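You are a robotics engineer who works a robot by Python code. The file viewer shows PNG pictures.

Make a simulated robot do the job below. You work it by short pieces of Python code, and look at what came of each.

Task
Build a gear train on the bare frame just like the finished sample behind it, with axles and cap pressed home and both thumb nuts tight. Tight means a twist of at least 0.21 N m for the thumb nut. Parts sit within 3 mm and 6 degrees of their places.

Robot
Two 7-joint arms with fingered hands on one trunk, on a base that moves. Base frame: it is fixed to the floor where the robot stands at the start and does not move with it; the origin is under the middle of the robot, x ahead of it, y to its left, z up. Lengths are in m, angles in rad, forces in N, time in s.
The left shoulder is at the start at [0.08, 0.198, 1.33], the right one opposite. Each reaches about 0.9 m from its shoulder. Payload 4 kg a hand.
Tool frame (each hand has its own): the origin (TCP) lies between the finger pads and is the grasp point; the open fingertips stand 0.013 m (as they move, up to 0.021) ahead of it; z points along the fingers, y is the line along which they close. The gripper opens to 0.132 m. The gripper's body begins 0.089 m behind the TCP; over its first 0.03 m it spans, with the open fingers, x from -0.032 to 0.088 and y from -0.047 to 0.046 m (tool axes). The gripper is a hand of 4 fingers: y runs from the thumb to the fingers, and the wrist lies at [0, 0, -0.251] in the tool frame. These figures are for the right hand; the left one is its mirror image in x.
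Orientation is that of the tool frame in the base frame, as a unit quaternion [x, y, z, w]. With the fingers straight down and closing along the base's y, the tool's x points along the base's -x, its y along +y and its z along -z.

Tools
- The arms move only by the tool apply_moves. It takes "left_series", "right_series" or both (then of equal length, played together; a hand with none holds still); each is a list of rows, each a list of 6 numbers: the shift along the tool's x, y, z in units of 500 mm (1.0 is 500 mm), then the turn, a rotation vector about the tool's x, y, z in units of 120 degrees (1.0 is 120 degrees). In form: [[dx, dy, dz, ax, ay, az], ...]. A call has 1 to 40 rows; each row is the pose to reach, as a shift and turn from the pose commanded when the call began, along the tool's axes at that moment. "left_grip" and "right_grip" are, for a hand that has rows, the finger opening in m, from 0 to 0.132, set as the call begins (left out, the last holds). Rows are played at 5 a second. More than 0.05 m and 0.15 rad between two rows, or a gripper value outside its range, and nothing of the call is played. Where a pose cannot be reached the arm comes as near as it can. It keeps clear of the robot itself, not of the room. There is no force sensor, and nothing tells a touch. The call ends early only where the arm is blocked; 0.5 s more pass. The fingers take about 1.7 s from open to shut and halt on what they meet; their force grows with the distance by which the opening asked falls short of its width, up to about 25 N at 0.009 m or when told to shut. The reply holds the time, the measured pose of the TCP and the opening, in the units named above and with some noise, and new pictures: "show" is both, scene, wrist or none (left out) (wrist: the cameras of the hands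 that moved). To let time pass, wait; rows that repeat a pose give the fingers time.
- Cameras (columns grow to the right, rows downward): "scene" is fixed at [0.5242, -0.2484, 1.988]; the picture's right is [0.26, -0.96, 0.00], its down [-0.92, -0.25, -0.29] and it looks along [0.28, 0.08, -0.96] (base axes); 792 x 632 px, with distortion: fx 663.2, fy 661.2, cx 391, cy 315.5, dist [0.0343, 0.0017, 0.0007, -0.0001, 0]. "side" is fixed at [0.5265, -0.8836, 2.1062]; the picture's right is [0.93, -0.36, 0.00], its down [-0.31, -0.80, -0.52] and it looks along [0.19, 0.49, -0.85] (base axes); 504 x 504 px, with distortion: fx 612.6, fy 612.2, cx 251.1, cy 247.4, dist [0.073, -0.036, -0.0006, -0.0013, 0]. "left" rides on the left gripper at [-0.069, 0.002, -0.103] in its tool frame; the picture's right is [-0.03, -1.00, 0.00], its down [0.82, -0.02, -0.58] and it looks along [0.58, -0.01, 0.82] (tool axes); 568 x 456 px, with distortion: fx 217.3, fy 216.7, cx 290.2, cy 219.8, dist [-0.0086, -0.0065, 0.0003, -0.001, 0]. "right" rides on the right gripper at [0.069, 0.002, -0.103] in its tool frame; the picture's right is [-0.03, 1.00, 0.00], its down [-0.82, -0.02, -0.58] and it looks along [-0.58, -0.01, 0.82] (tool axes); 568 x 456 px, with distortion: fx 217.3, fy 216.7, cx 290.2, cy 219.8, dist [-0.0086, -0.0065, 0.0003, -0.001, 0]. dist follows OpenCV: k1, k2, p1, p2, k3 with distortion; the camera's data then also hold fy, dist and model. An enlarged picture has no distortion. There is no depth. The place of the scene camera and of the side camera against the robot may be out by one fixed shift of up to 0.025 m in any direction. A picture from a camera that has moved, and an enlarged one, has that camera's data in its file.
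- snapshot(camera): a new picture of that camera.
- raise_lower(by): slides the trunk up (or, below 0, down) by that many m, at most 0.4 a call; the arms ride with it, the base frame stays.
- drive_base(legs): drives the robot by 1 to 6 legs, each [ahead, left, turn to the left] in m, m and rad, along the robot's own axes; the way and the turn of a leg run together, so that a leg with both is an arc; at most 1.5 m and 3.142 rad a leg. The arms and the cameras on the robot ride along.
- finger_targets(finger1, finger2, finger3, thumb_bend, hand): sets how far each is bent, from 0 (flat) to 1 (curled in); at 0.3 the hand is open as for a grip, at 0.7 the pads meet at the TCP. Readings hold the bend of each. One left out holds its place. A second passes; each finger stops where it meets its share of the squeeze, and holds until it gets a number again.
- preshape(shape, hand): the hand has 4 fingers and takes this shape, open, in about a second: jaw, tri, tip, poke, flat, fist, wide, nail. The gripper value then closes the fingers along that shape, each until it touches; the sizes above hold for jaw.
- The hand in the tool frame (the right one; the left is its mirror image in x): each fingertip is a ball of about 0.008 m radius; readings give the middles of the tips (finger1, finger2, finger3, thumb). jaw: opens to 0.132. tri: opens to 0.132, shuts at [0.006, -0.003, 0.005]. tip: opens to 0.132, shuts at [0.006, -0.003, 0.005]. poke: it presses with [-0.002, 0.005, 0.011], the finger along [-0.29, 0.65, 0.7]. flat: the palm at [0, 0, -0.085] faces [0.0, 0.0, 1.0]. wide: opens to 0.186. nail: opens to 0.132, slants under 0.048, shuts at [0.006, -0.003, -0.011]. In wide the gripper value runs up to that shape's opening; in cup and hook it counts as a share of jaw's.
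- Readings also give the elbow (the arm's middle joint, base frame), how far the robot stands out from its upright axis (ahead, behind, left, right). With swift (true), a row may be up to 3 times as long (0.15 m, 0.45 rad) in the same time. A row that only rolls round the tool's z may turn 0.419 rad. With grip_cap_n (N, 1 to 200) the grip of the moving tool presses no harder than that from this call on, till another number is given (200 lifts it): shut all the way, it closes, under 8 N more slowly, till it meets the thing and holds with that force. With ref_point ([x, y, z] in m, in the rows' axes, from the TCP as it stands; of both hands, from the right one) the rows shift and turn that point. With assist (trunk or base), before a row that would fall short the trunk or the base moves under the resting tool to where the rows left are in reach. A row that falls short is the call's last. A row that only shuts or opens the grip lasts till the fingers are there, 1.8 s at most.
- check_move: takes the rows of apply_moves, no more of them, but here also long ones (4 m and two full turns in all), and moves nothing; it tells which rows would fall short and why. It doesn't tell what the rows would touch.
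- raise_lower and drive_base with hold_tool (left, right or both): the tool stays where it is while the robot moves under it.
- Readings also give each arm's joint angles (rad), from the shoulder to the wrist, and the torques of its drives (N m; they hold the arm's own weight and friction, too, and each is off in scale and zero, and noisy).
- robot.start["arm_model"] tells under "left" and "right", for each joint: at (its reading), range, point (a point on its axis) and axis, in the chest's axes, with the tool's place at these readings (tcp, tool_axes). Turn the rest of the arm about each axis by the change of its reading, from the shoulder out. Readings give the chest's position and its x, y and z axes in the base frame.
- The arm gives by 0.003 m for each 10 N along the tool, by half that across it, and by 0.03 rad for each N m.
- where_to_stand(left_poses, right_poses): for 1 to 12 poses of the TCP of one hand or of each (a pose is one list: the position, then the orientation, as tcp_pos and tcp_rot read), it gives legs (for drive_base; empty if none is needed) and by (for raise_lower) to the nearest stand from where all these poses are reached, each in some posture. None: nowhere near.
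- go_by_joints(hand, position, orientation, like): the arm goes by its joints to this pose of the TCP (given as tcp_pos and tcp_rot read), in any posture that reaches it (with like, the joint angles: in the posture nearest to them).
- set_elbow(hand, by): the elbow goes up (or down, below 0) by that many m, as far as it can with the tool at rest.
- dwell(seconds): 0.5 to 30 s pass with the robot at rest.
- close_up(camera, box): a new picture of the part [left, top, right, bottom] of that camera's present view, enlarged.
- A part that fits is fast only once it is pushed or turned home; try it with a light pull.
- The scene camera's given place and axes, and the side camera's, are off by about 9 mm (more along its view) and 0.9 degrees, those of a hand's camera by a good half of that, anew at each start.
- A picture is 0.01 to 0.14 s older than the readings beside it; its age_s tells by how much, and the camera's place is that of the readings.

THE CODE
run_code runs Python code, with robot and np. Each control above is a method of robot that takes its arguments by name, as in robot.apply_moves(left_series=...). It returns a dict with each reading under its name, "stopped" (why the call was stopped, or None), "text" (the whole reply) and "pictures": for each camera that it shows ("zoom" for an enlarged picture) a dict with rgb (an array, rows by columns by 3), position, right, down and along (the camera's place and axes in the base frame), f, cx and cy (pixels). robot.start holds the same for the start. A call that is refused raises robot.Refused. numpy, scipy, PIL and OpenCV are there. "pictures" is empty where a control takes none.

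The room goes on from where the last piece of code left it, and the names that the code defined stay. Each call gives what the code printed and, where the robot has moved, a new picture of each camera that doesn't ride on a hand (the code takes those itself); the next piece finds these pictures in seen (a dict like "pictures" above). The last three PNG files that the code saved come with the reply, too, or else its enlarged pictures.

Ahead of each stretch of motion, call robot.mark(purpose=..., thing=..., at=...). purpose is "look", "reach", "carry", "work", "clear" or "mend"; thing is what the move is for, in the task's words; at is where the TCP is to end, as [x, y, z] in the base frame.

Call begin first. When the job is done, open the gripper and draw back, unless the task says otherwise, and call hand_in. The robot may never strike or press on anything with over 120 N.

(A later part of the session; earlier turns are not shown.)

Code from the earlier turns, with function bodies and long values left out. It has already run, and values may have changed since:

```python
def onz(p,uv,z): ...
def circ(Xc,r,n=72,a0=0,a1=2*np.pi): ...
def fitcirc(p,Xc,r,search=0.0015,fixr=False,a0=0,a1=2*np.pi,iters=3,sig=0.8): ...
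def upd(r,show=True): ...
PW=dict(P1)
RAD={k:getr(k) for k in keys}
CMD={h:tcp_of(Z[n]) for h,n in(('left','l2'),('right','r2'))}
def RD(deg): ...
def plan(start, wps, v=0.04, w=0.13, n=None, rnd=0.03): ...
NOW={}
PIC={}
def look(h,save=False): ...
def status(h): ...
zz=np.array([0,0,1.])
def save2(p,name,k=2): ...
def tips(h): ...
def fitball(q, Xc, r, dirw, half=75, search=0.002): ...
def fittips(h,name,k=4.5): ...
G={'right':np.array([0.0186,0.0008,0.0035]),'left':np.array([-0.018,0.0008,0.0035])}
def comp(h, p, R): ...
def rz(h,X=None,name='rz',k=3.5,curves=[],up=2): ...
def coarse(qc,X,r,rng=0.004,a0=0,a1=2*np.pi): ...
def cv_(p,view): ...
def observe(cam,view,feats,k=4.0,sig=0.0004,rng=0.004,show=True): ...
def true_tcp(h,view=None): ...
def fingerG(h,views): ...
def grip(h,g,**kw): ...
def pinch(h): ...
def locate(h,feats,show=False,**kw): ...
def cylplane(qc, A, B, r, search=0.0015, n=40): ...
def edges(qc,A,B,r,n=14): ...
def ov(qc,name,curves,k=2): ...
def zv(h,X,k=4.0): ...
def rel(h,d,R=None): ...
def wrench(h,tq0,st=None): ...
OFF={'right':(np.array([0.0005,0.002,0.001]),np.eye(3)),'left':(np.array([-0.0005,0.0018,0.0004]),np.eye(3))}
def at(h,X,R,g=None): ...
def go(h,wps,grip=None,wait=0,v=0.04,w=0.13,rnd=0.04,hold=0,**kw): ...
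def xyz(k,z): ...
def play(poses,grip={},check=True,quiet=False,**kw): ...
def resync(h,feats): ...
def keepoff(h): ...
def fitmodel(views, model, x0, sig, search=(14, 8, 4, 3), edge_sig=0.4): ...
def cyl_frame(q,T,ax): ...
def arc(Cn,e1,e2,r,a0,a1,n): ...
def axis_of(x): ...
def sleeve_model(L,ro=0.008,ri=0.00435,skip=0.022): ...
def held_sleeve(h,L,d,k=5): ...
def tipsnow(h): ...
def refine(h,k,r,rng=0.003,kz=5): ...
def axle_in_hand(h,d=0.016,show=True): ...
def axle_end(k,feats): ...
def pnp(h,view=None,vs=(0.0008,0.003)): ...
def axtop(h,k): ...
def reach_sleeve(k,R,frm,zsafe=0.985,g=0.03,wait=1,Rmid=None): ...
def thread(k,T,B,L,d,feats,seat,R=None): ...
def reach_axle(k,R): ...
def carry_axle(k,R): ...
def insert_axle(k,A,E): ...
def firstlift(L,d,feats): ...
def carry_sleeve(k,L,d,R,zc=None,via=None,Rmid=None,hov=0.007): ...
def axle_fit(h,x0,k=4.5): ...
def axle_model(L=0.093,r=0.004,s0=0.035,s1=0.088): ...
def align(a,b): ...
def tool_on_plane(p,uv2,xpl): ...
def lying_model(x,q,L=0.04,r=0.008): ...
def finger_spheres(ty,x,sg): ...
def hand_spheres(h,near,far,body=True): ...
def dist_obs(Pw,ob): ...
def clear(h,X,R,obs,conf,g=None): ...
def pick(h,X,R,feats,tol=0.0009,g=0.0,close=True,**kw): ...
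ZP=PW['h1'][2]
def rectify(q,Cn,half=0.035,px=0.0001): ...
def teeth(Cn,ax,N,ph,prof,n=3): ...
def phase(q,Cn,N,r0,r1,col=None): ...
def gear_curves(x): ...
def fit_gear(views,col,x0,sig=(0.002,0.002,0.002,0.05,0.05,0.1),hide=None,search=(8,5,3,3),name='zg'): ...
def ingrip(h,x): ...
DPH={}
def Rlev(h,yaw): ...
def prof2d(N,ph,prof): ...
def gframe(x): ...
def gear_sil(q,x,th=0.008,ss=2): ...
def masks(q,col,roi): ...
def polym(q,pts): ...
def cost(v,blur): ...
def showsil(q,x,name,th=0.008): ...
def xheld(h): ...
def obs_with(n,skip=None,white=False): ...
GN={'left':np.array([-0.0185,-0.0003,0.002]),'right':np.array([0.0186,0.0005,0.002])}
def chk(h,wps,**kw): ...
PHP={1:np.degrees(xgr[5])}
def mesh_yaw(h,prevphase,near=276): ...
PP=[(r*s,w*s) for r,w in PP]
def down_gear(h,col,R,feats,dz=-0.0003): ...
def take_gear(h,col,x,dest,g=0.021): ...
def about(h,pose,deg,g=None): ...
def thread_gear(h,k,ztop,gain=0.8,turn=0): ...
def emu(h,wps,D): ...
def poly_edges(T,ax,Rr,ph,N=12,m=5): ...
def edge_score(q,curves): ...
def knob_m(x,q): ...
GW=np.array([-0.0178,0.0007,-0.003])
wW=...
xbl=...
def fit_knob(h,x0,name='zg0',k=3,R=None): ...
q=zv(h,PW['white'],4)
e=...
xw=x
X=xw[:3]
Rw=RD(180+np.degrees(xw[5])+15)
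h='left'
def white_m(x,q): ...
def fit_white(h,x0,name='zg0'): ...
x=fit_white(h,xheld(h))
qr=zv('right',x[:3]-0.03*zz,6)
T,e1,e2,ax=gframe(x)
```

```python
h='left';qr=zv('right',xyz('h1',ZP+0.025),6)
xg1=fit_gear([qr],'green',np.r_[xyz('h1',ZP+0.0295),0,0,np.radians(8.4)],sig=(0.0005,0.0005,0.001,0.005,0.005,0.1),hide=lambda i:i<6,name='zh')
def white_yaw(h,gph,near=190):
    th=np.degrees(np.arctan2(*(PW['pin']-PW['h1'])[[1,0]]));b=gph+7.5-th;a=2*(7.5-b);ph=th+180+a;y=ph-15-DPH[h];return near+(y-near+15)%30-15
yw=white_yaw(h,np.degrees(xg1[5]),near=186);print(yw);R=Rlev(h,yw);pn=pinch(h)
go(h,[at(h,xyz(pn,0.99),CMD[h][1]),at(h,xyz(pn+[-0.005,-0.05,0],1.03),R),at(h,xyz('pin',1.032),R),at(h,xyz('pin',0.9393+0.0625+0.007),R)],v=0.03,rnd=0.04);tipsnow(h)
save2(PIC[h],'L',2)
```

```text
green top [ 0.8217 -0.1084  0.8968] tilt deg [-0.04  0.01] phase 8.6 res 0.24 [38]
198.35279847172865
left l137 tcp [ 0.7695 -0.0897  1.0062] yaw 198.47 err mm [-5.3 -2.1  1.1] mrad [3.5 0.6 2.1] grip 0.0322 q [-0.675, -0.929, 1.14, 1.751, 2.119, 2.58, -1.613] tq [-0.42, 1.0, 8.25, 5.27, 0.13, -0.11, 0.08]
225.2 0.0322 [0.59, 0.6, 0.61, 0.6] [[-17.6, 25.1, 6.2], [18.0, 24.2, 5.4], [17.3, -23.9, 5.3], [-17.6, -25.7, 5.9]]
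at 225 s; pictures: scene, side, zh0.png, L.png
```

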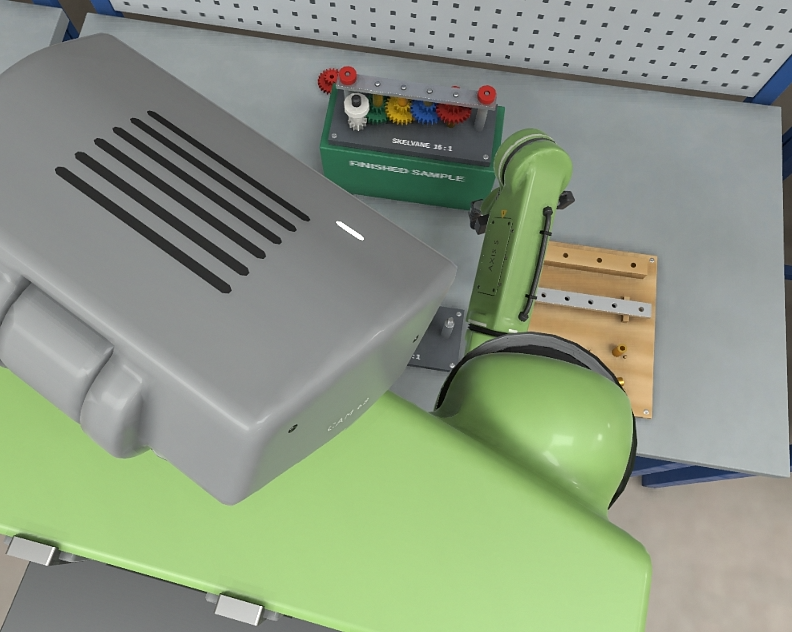

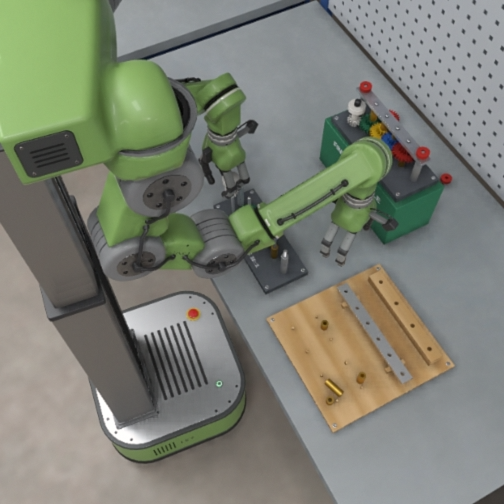

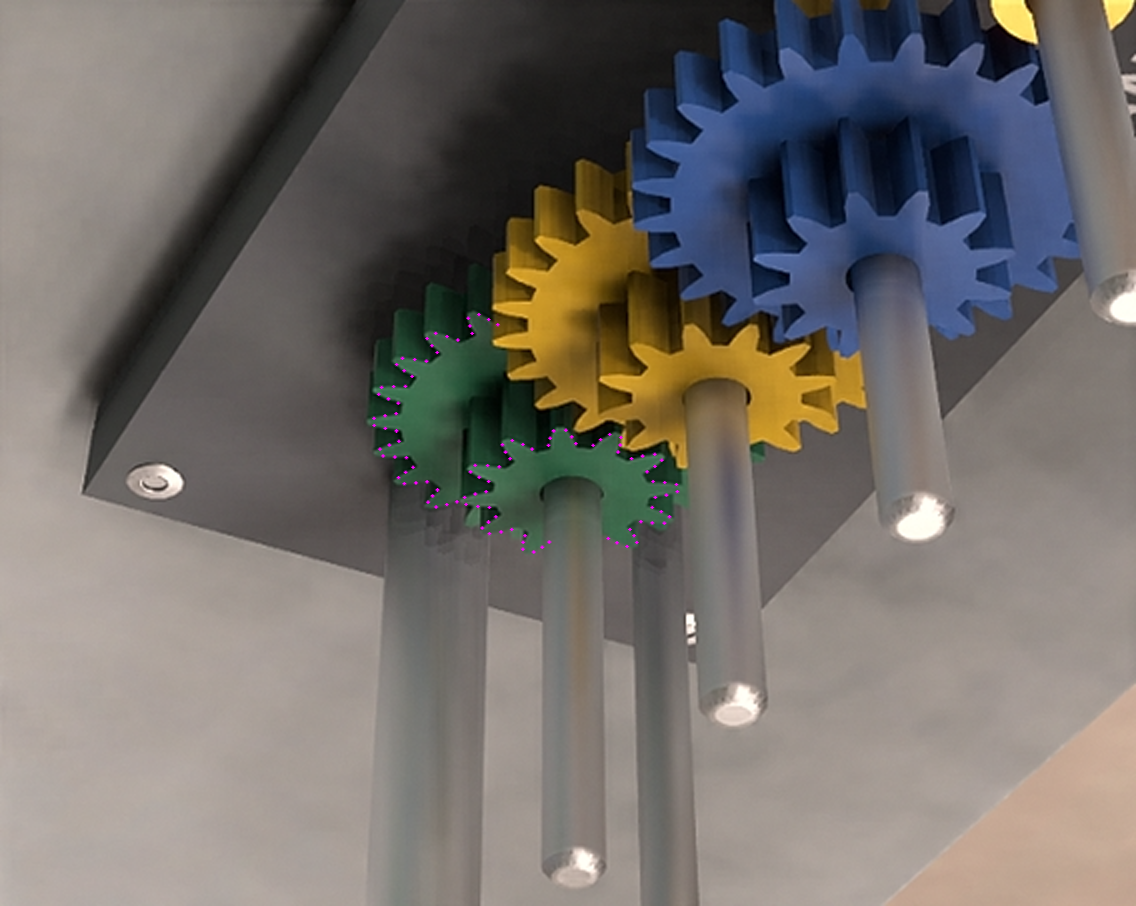

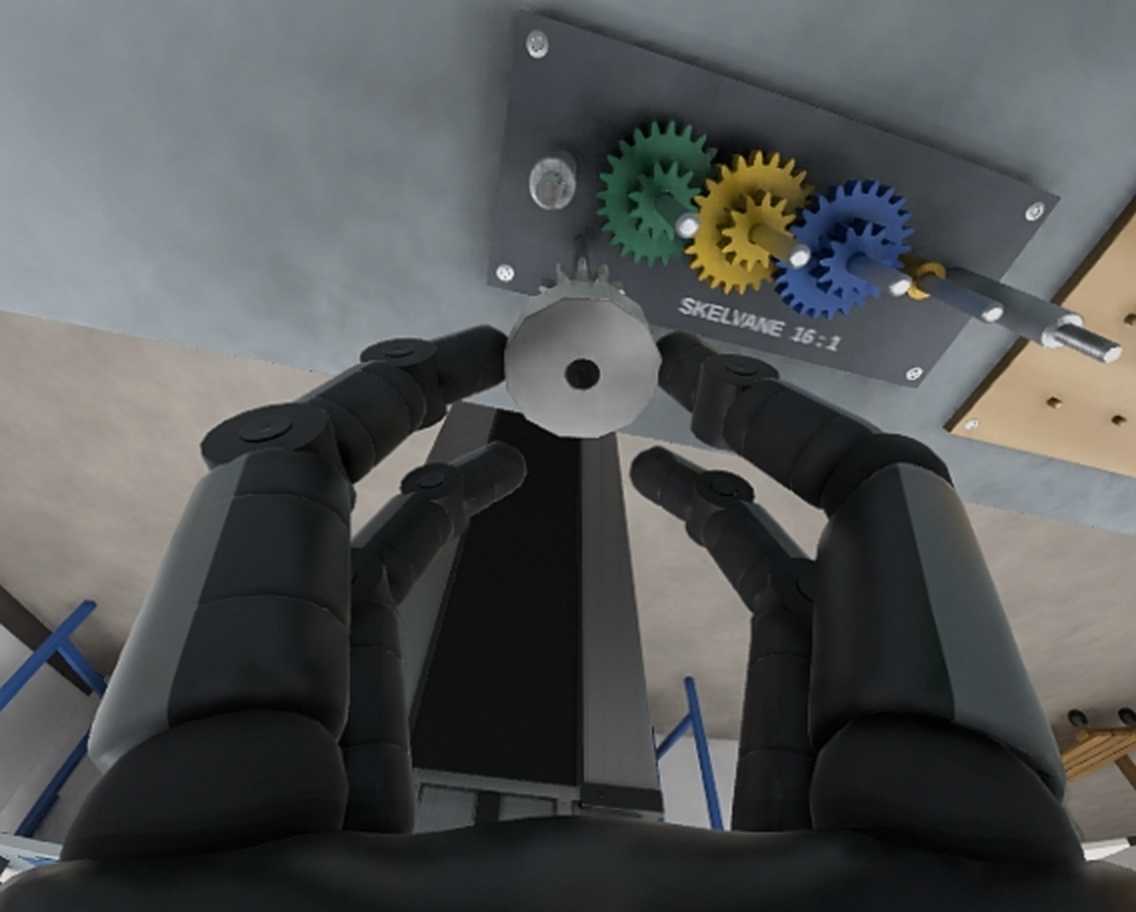

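```python
h='left';locate(h,['f_sFL','f_sBL','f_sBR','f_sFR','t1','t2']);keepoff(h)
x=fit_white(h,xheld(h));ingrip(h,x);T,e1,e2,ax=gframe(x);B=T-0.0625*ax;print((B-PW['pin'])*1000,white_yaw(h,np.degrees(xg1[5]),186))
look('right');locate('right',['f_sBR','f_sBL','br1','br2','sB','b_sBL']);qr=zv('right',B+0.005*zz,6)
ov(qr,'b',[np.vstack(poly_edges(T,ax,0.02,x[5])),np.vstack(teeth(T-0.0425*ax,ax,12,x[5]+np.radians(15),PP)),circ(B,0.008,24),circ(PW['pin'],0.003,12)])
```

```text
{'f_sFL': (-1.4, 0.3), 'f_sBL': (-1.0, 0.2), 'f_sBR': (-1.0, -0.9), 'f_sFR': (-1.4, -0.9)}
pnp l137 4 [ 0.49 -1.29  0.4   0.68  0.38 -0.42] res 0.4
true [ 0.7705 -0.0899  1.005 ] yaw 198.50 tilt [-18.8 -14.3]
white [ 0.7868 -0.0833  1.0083] tilt [-0.2 -0.8] teeth 16.7 0.24
in tool [-17.54   1.01  -3.65] axis [ 1.75 -1.13] dph 13.2
[-2.4261  0.2782  6.497 ] 198.8174711462974
{'f_sBR': (-1.8, 1.4), 'br1': (-1.3, 0.7), 'br2': (-1.2, 0.4), 'sB': (-1.7, 0.3), 'b_sBL': (-0.6, 0.9)}
pnp r138 5 [-0.34 -1.36  0.87  2.   -0.25  0.01] res 0.4
true [ 0.9607 -0.3201  1.0014] yaw 304.00 tilt [2.9 0.7]
at 225 s; pictures: zg0.png, b.png
```

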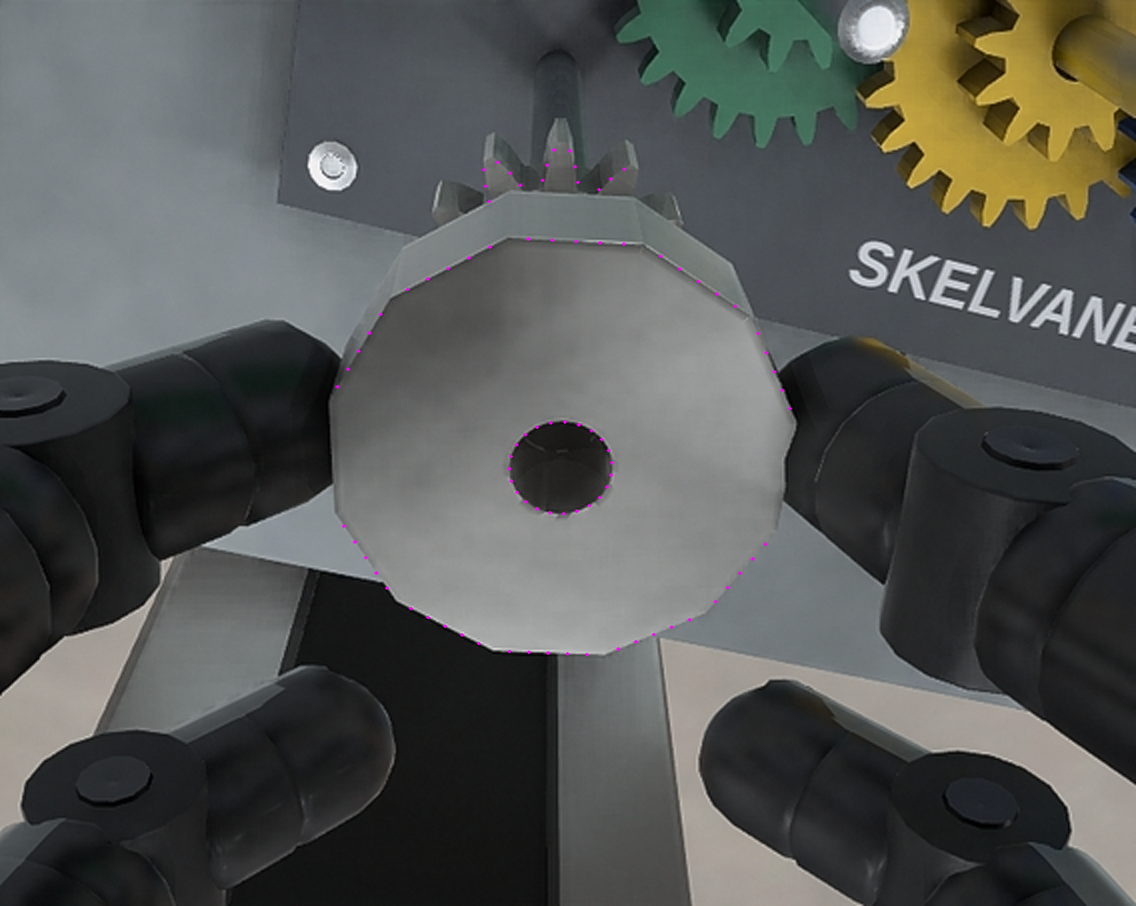

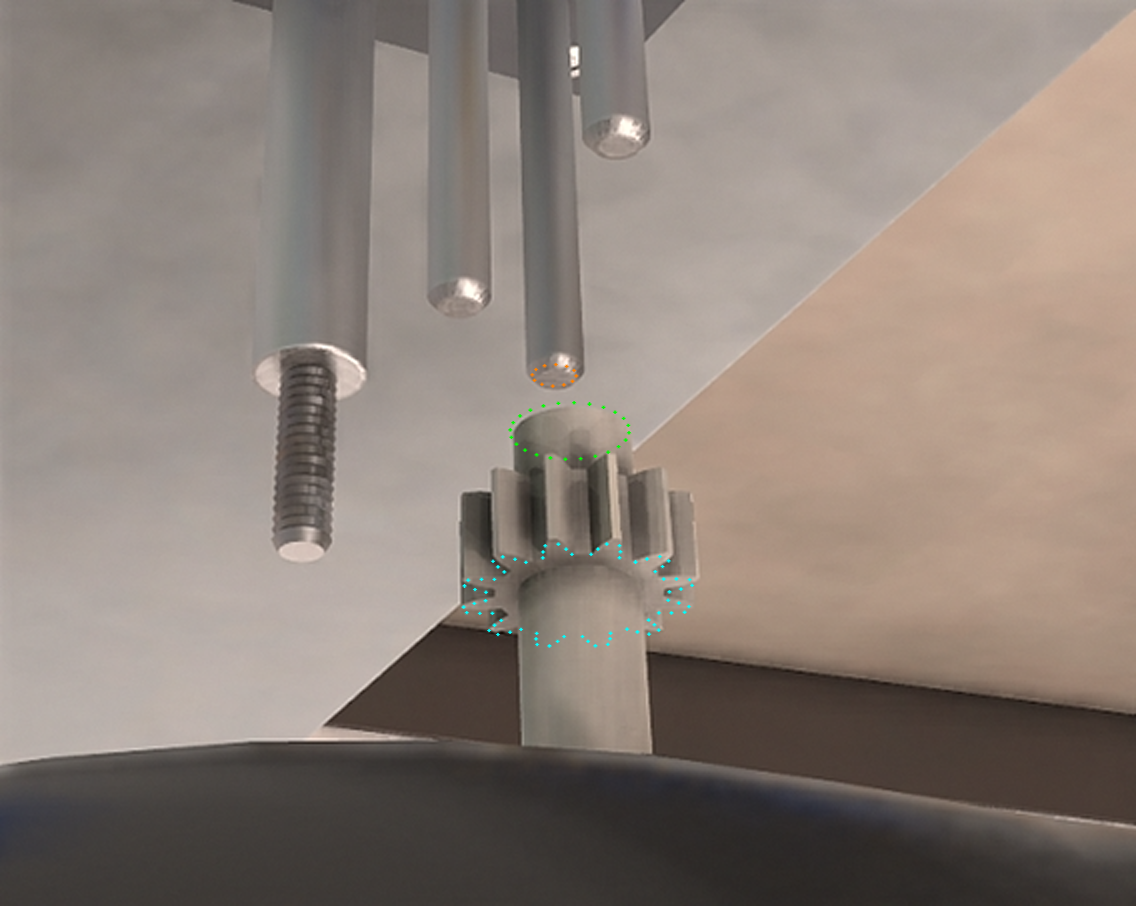

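```python
h='left';e=(PW['pin']-B)*[1,1,0];g=B[2]-PW['pin'][2];Ra=align(ax,zz)
def pose_about(h,C,d,Ra):
    Cc=C-OFF[h][0];P,R=CMD[h];return Cc+Ra@(P-Cc)+d,Ra@R
play({h:[pose_about(h,B,e-dz*zz,Ra) for dz in(g-0.005,g-0.002,g+0.001,g+0.005,g+0.012)]});tipsnow(h)
locate(h,['f_sFL','f_sBL','f_sBR','f_sFR']);keepoff(h)
x=fit_white(h,xheld(h));ingrip(h,x);T,e1,e2,ax=gframe(x);B=T-0.0625*ax;print((B-PW['pin'])*1000,(T-PW['pin'])*1000,white_yaw(h,np.degrees(xg1[5]),186))
look('right');locate('right',['f_sBR','f_sBL','br1','br2','sB','b_sBL']);qr=zv('right',B+0.005*zz,6)
ov(qr,'b',[np.vstack(poly_edges(T,ax,0.02,x[5])),np.vstack(teeth(T-0.0425*ax,ax,12,x[5]+np.radians(15),PP)),circ(B,0.008,24),circ(PW['pin'],0.003,12)])
```

```text
left l139 tcp [ 0.7736 -0.0896  0.9877] yaw 198.47 err mm [-3.9 -2.7  1. ] mrad [-2.8  1.6  2.5] grip 0.0322 q [-0.644, -0.88, 1.042, 1.772, 2.201, 2.501, -1.576] tq [-0.85, 1.19, 7.73, 5.18, 0.17, -0.11, 0.04]
226.6 0.0322 [0.59, 0.6, 0.61, 0.6] [[-17.6, 25.1, 6.2], [18.0, 24.2, 5.4], [17.3, -23.9, 5.3], [-17.6, -25.7, 5.9]]
{'f_sFL': (0.0, -0.6), 'f_sBL': (0.4, -0.6), 'f_sBR': (0.5, -1.2), 'f_sFR': (0.2, -1.3)}
pnp l139 4 [-0.79 -0.22  0.63  0.5   0.24  0.23] res 0.4
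true [ 0.7732 -0.089   0.987 ] yaw 198.47 tilt [-23.7 -35. ]
white [ 0.7896 -0.0824  0.9901] tilt [-0.2  0.4] teeth 16.8 0.23
in tool [-17.53   0.95  -3.71] axis [ 1.97 -1.06] dph 13.3
[  0.2737  -0.1145 -11.6816] [ 0.0825  0.2894 50.8168] 198.72490309247758
{'f_sBR': (-1.7, 1.3), 'f_sBL': (-2.5, 4.6), 'br1': (-1.2, 0.6), 'br2': (-1.1, 0.3), 'sB': (-1.7, 0.2), 'b_sBL': (-0.6, 0.9)}
pnp r140 6 [-0.47 -1.04  1.1   3.3   0.25  0.1 ] res 0.6
true [ 0.9607 -0.32    1.0013] yaw 304.01 tilt [ 3.2 -0.5]
at 227 s; pictures: scene, side, zg0.png, b.png
```

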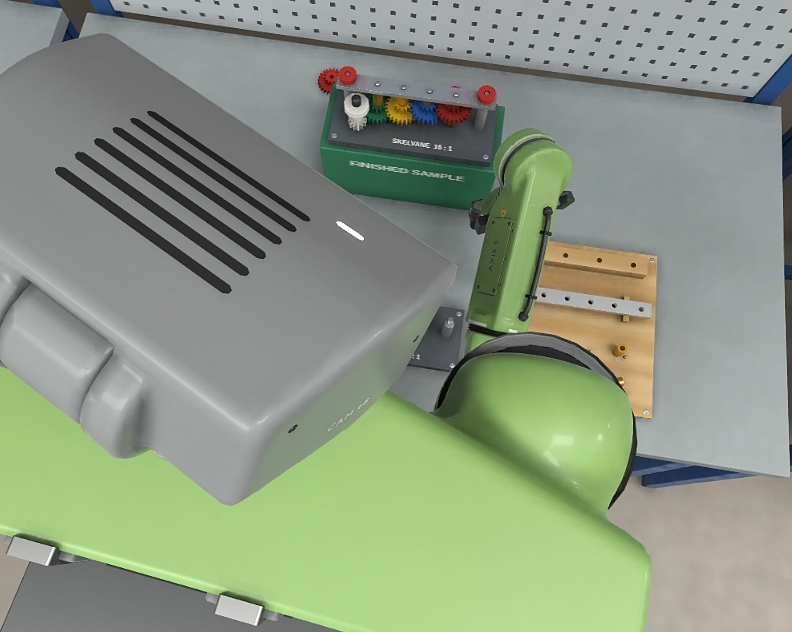

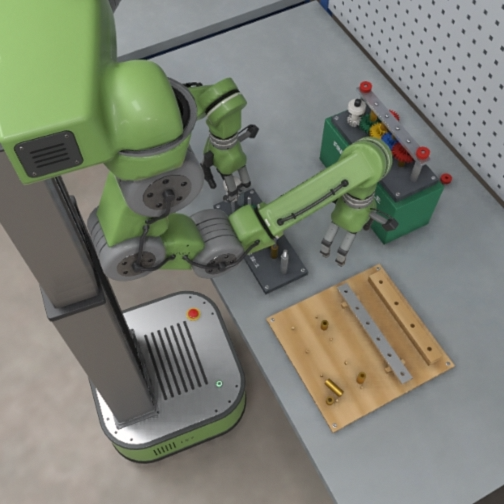

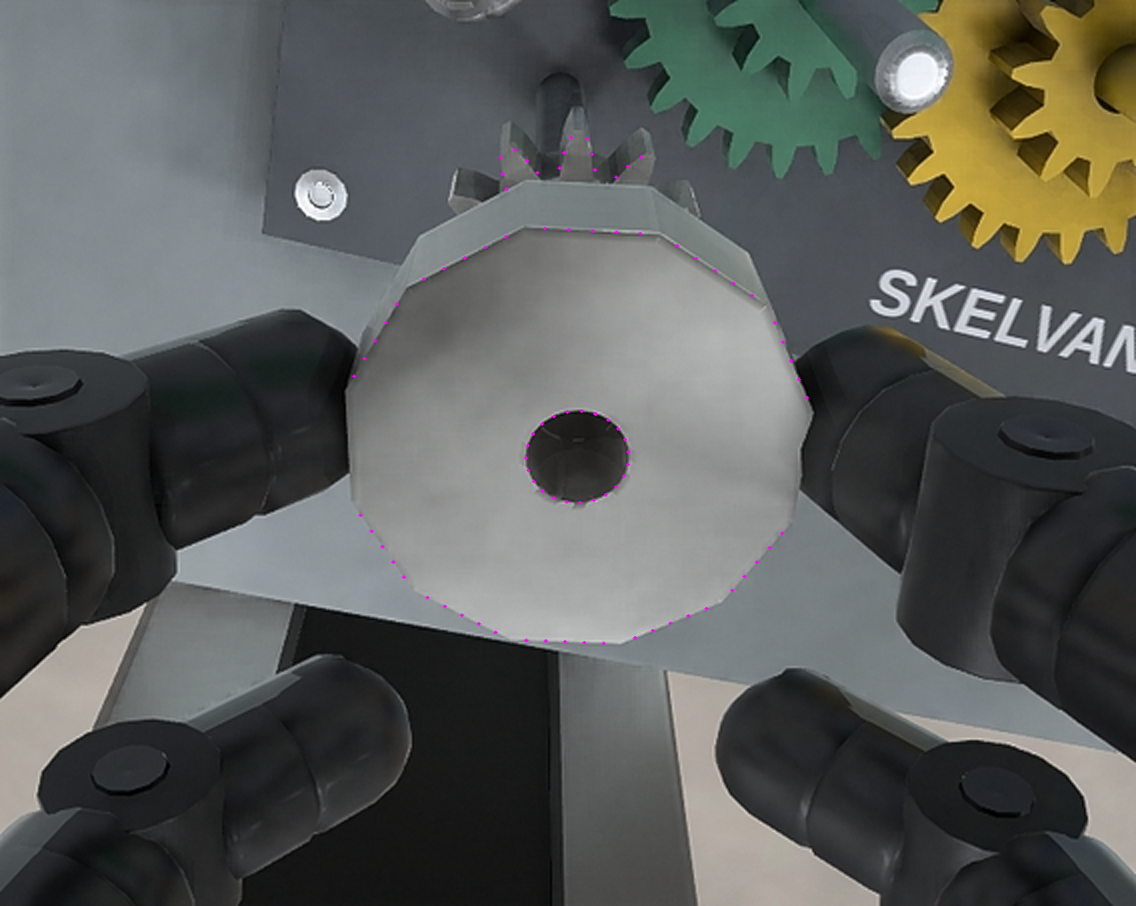

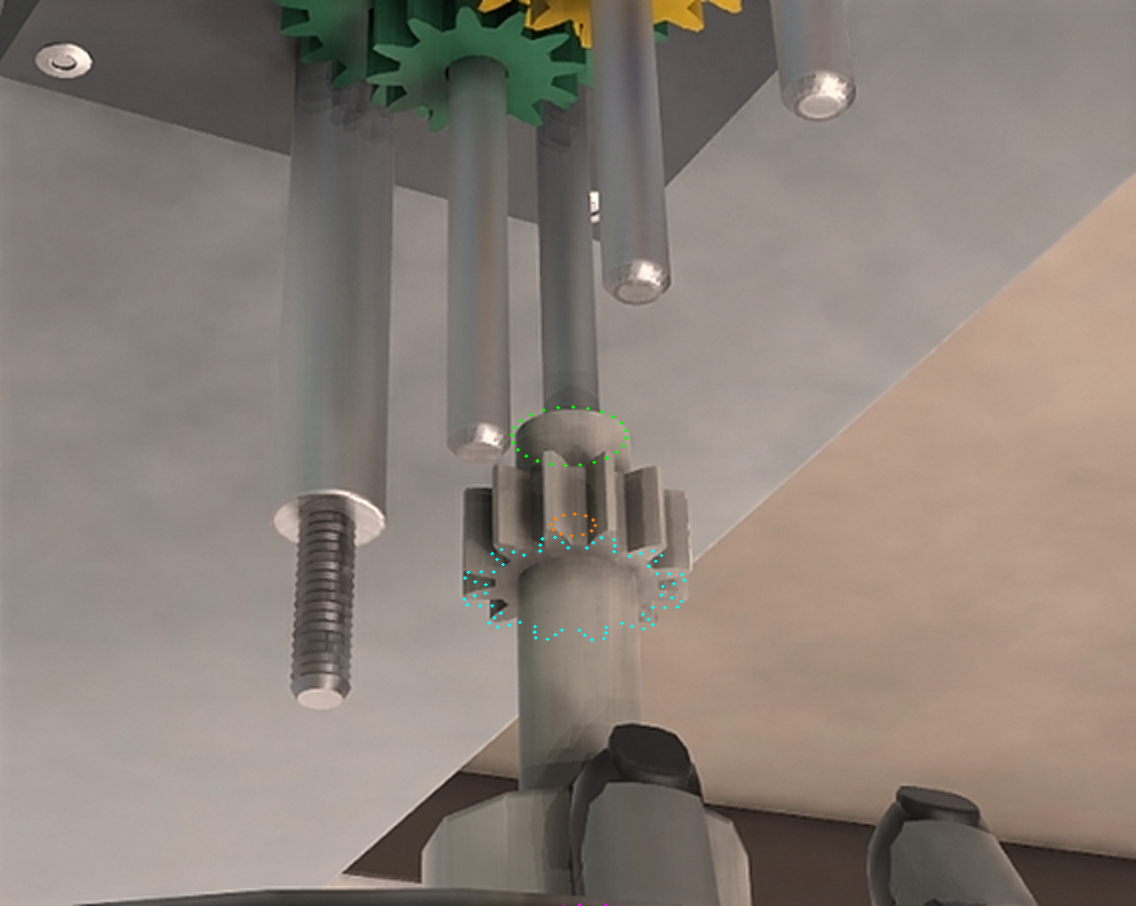

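```python
h='left';d=B[2]-ZP
ps=plan(CMD[h],[rel(h,-(d-0.014)*zz)],v=0.016)[:-1]+[rel(h,-(d-z)*zz) for z in(0.012,0.008,0.004,0.0008)]
play({h:ps});tipsnow(h)
locate(h,['f_sFL','f_sFR']);keepoff(h)
x=fit_white(h,xheld(h));ingrip(h,x);T,e1,e2,ax=gframe(x);B=T-0.0625*ax;print((B-xyz('pin',ZP))*1000)
look('right');locate('right',['f_sBR','f_sBL','br1','br2','sB','b_sBL']);qr=zv('right',B+0.03*zz,6)
ov(qr,'b',[np.vstack(poly_edges(T,ax,0.02,x[5])),np.vstack(teeth(T-0.0425*ax,ax,12,x[5]+np.radians(15),PP)),circ(B,0.008,24),circ(PW['pin'],0.003,12)])
```

```text
left l141 tcp [ 0.7725 -0.089   0.9289] yaw 198.39 err mm [-5.  -2.   0.7] mrad [-3.3  1.6  1.2] grip 0.0323 q [-0.639, -0.77, 0.815, 1.759, 2.368, 2.264, -1.419] tq [-0.69, 1.22, 7.43, 5.28, -0.14, -0.32, 0.07]
228.4 0.0323 [0.6, 0.6, 0.61, 0.6] [[-17.6, 24.9, 5.5], [18.0, 24.2, 5.4], [17.3, -23.9, 5.3], [-17.6, -25.7, 5.9]]
{'f_sFR': (-1.9, -1.2)}
pnp l141 1 [ 0.19 -0.81 -0.19  2.26  1.1  -2.23] res 0.1
true [ 0.7735 -0.0889  0.9284] yaw 198.53 tilt [-22.3 -34.2]
white [ 0.7895 -0.0828  0.9317] tilt [-0.1  0. ] teeth 16.7 0.23
in tool [-16.97   0.6   -3.84] axis [ 1.93 -1.41] dph 13.1
[ 0.1153 -0.146   0.9481]
{'f_sBR': (-1.8, 1.3), 'f_sBL': (-2.5, 4.6), 'br1': (-1.3, 0.6), 'br2': (-1.2, 0.3), 'sB': (-1.7, 0.2), 'b_sBL': (-0.6, 0.8)}
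pnp r142 6 [-0.5  -0.97  1.06  3.54  0.18 -0.07] res 0.6
true [ 0.9605 -0.3201  1.0014] yaw 304.01 tilt [ 3.6 -0.6]
at 228 s; pictures: scene, side, zg0.png, b.png
```

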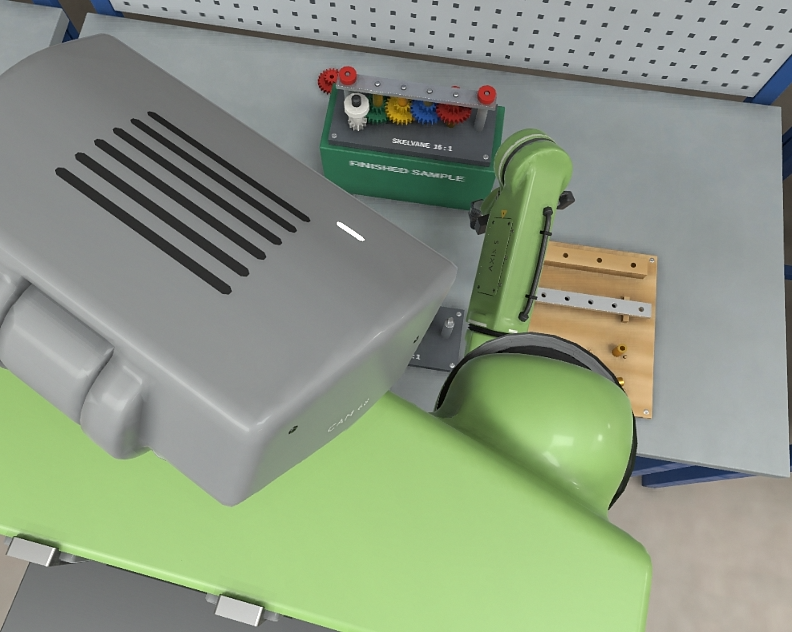

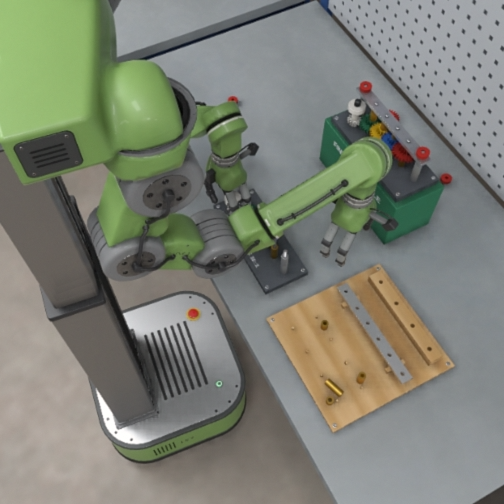

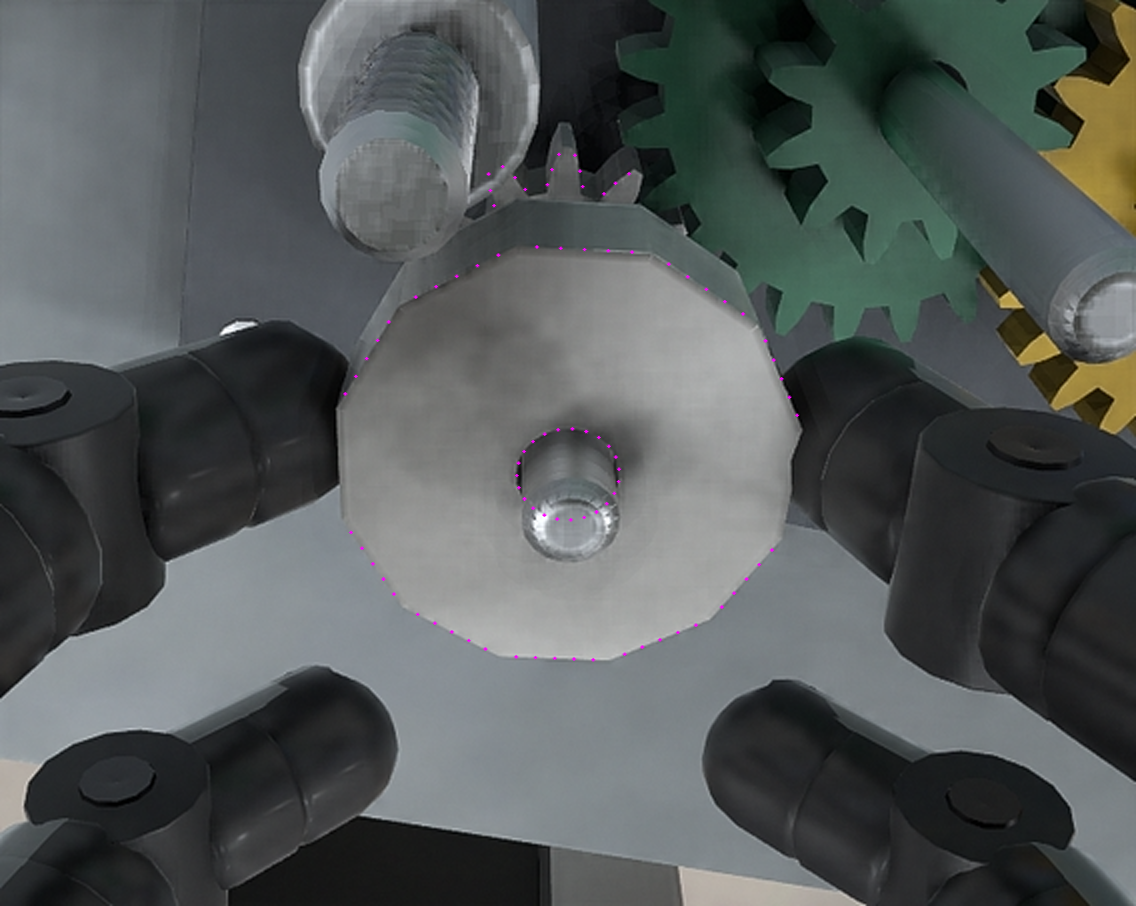

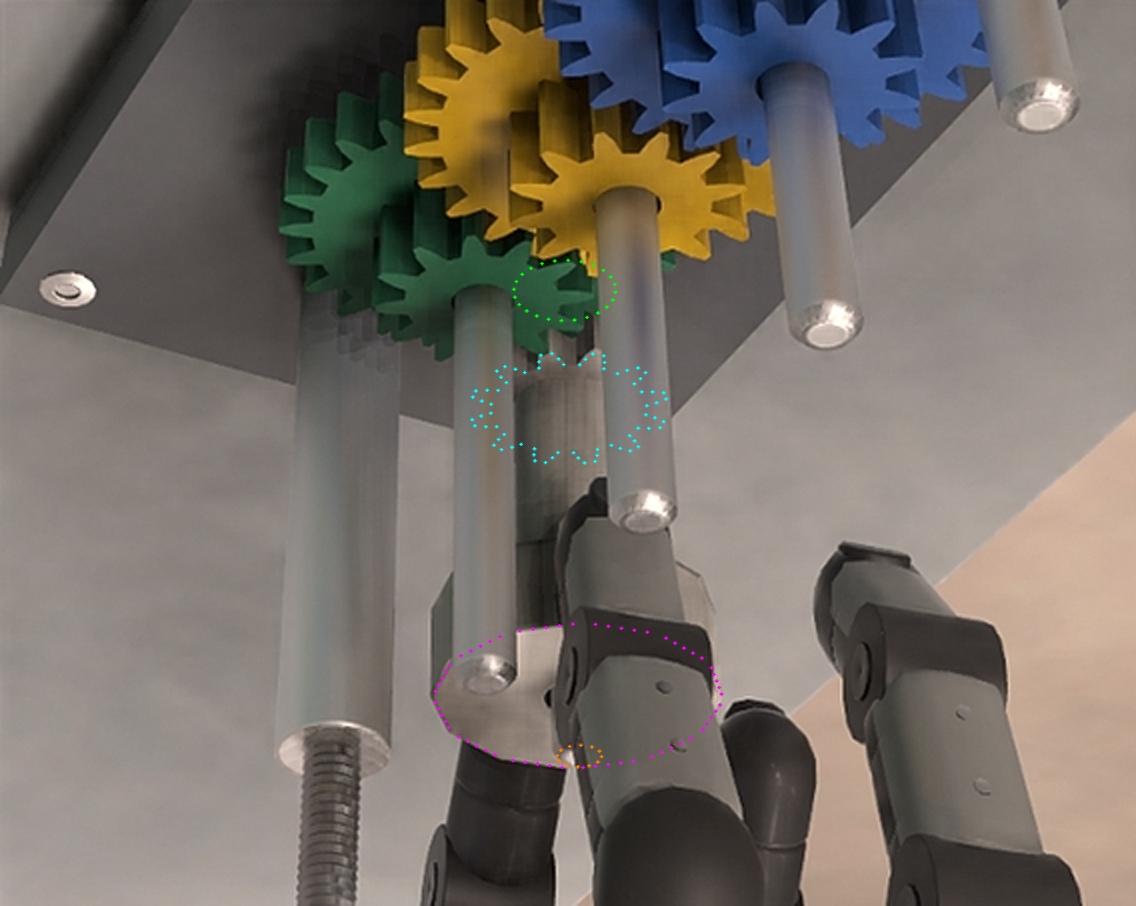

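```python
h='left';pn=pinch(h)
robot.mark(purpose='clear',thing='white pinion',at=list(CMD[h][0]+0.06*zz))
grip(h,0.052);G[h]=GN[h].copy();keepoff(h)
Rr=RD(272.6)
robot.mark(purpose='reach',thing='red gear',at=list(at(h,PW['red'],Rr)[0]))
pl=plan(CMD[h],[rel(h,0.06*zz),at(h,[0.88,-0.02,1.0],RD(230)),at(h,[0.99,0.135,0.99],Rr)],rnd=0.05)
keepoff('right')
pr=plan(CMD['right'],[at('right',[0.98,-0.54,1.0],RD(250))],n=len(pl))
play({'left':pl,'right':pr},{'left':0.052,'right':0.034})
```

```text
left l143 tcp [ 0.7729 -0.0888  0.9291] yaw 198.42 err mm [-4.5 -1.9  0.9] mrad [-3.5  1.   1.7] grip 0.0522 q [-0.639, -0.771, 0.815, 1.759, 2.368, 2.264, -1.417] tq [-0.7, 1.05, 7.25, 5.21, 0.04, -0.01, 0.04]
left l144 tcp [0.9928 0.1189 0.9925] yaw 272.62 err mm [-3.3  0.   1.9] mrad [ 2.9 -2.7  0.3] grip 0.0521 q [0.147, -0.187, 0.887, 1.26, 2.112, 2.557, -1.133] tq [-0.9, 7.64, 10.7, 5.05, -0.02, -0.04, 0.05]
right r145 tcp [ 0.9869 -0.5224  1.0004] yaw 250.14 err mm [-1.7 -1.5 -1.4] mrad [1.7 7.4 2.4] grip 0.0326 q [0.443, -0.073, 0.906, 1.103, 2.14, 2.524, -1.098] tq [-0.63, 10.63, 11.75, 6.81, -0.08, -0.06, -0.03]
at 234 s; pictures: scene, side
```

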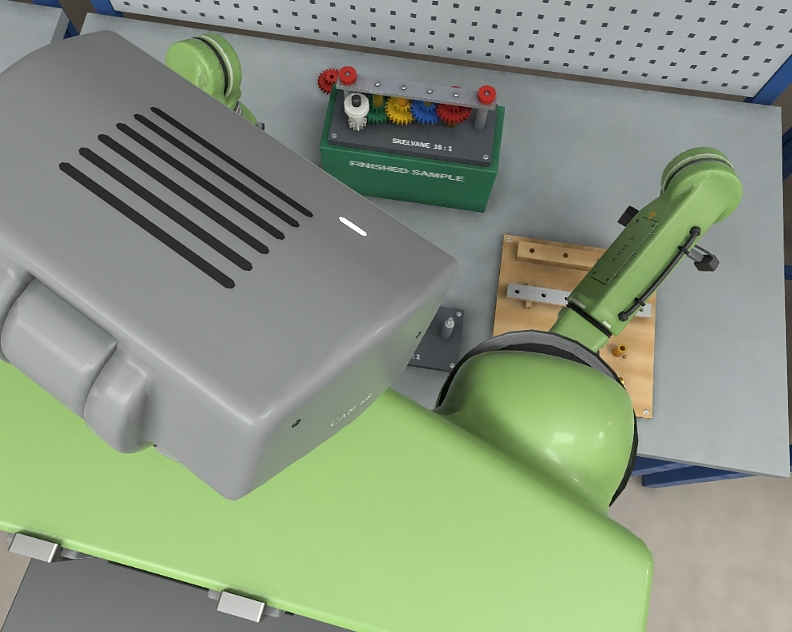

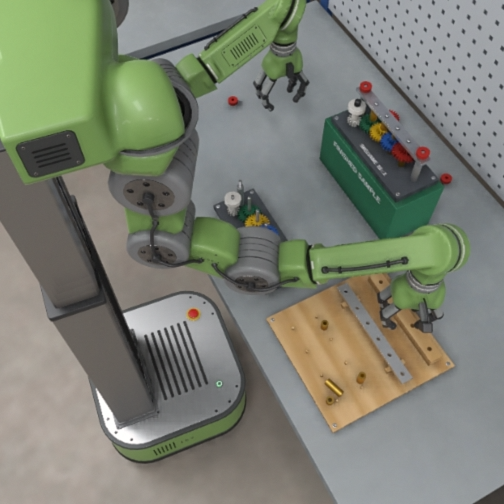

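```python
h='left'
r=upd(robot.drive_base(legs=[[0.15,0.05,0.0]]));print(r['text'][:600])
look('right');CMD['right']=NOW['right'];OFF['right']=(np.zeros(3),np.eye(3))
look(h);save2(PIC[h],'L',2);print(NOW[h])
```

```text
time: 235.9
left_tcp_pos: [1.1437, 0.1709, 0.9909]
left_tcp_rot: [0.724, -0.69, -0.001, -0.001]
left_grip_width: 0.0521
left_shape: jaw
left_bend: [0.54, 0.55, 0.54, 0.54]
left_fingertips: [[-0.0177, 0.0331, 0.0063], [0.0179, 0.0324, 0.0046], [0.0182, -0.0344, 0.0055], [-0.0175, -0.0343, 0.0052]]
left_joint angles: [0.147, -0.185, 0.887, 1.26, 2.11, 2.557, -1.133]
left_joint torques: [-0.34, 7.52, 10.79, 5.1, -0.09, 0.01, 0.02]
left_elbow: [0.8451, 0.123, 1.1617]
right_tcp_pos: [1.1395, -0.4697, 0.9998]
right_tcp_rot: [-0.577, 0.817, 0.004, -0.003]
right_grip_width: 0.0326
right_shape: tip
rig
(array([1.1432, 0.1701, 0.9907]), array([[ 0.0492, -0.9988,  0.0003],
       [-0.9988, -0.0492,  0.0006],
       [-0.0006, -0.0003, -1.    ]]))
at 236 s; pictures: scene, side, L.png
```

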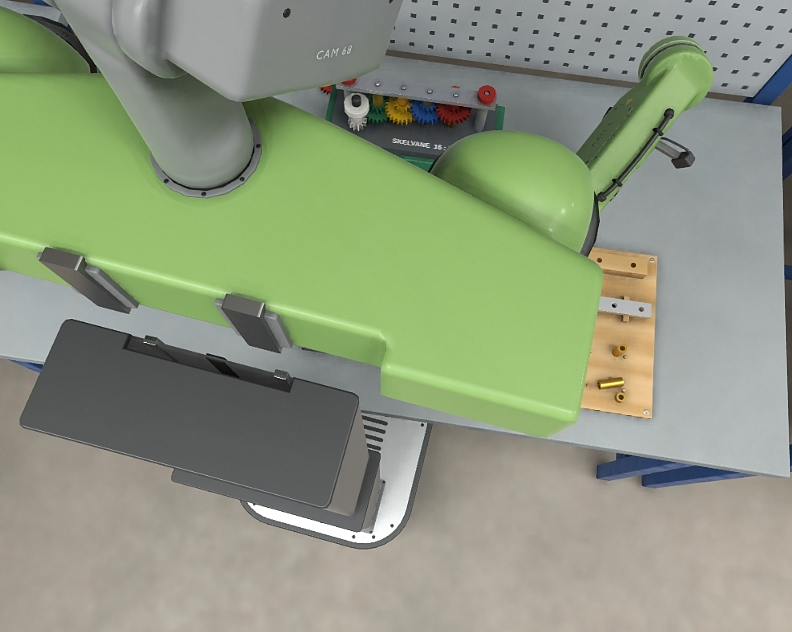

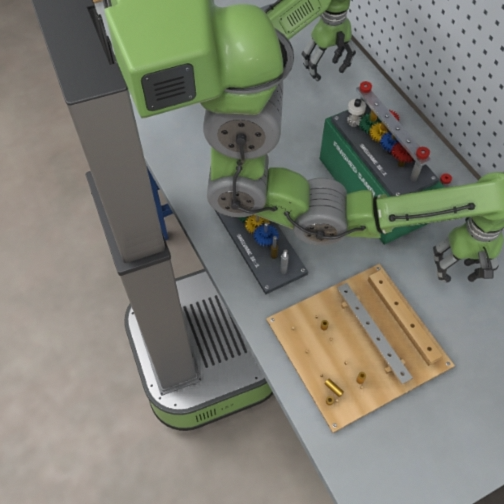

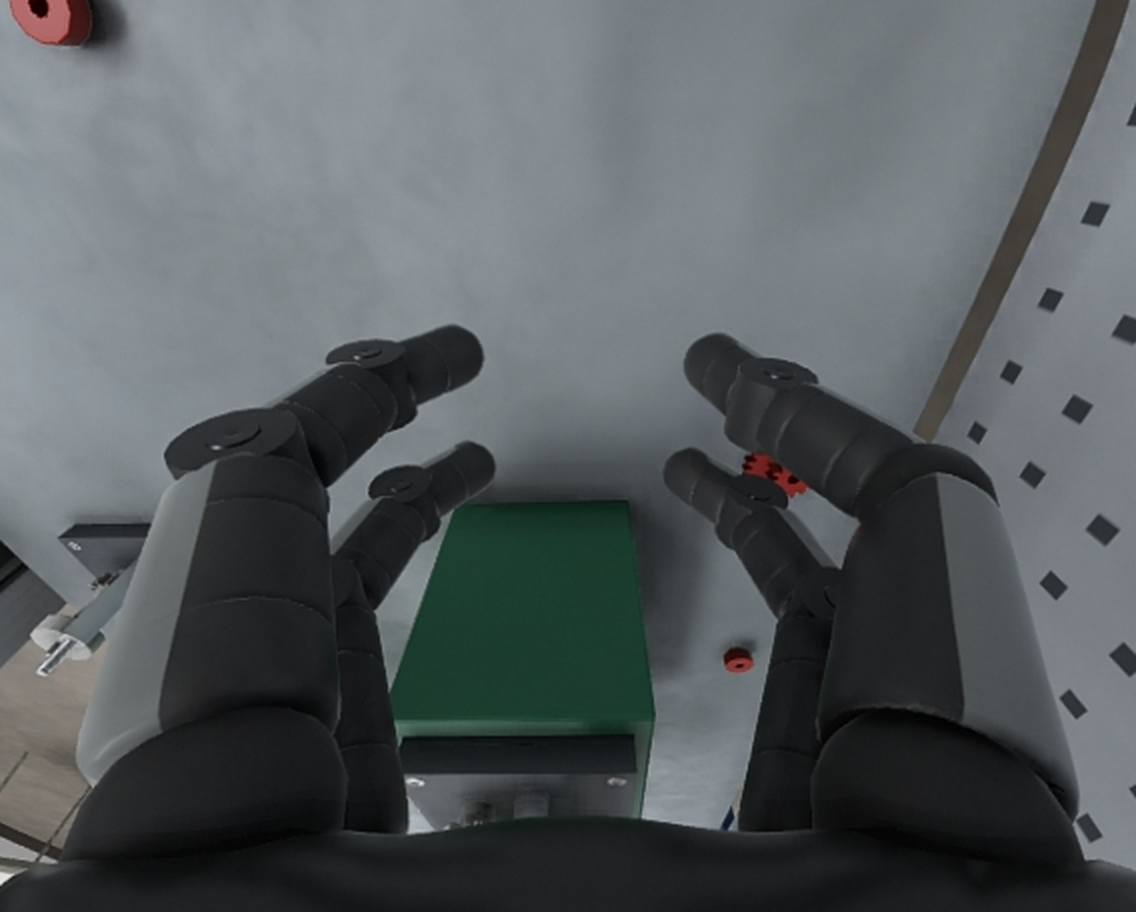

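```python
h='left';locate(h,['nut1','f_sFL']);CMD[h]=NOW[h];OFF[h]=(np.zeros(3),np.eye(3))
p=cv_(PIC[h],PIC[h]['name'])
print('box corners',onz(p,np.array([628,501])/2,0.8515),onz(p,np.array([455,506])/2,0.8515))
N2=onz(p,np.array([739,663])/2,0.8671);print('nut2',N2)
q=zv(h,N2,6);N2=coarse(q,N2,0.0043,0.004);N2,rr,e=fitcirc(q,N2,0.0043,search=0.001);print(N2,rr,e);PW['nut2']=N2;RAD['nut2']=RAD['nut1'];ov(q,'a',[circ(N2,rr,20),circ(N2,0.015,24),circ(xyz(N2,0.8515),0.015,24)])
wr=[at(h,[1.25,0.13,0.96],Rr),at(h,PW['red']+[0,0.005,0.05],Rr),at(h,PW['red']+0.022*zz,Rr)]
print(chk(h,wr+[at(h,PW['red'],Rr)]))
```

```text
{'f_sFL': (-1.6, -2.3)}
pnp l147 1 [-0.01 -0.29  0.06  1.42  0.27  1.63] res 0.1
true [1.1432 0.1705 0.9904] yaw 272.75 tilt [1.3 2.1]
box corners [1.189  0.017  0.8515] [1.0595 0.0019 0.8515]
nut2 [ 1.3244 -0.174   0.8671]
[ 1.3261 -0.1788  0.8671] 0.004289407013242019 0.09588635107945977
(9, 'every row is in reach')
at 236 s; pictures: scene, side, a.png
```

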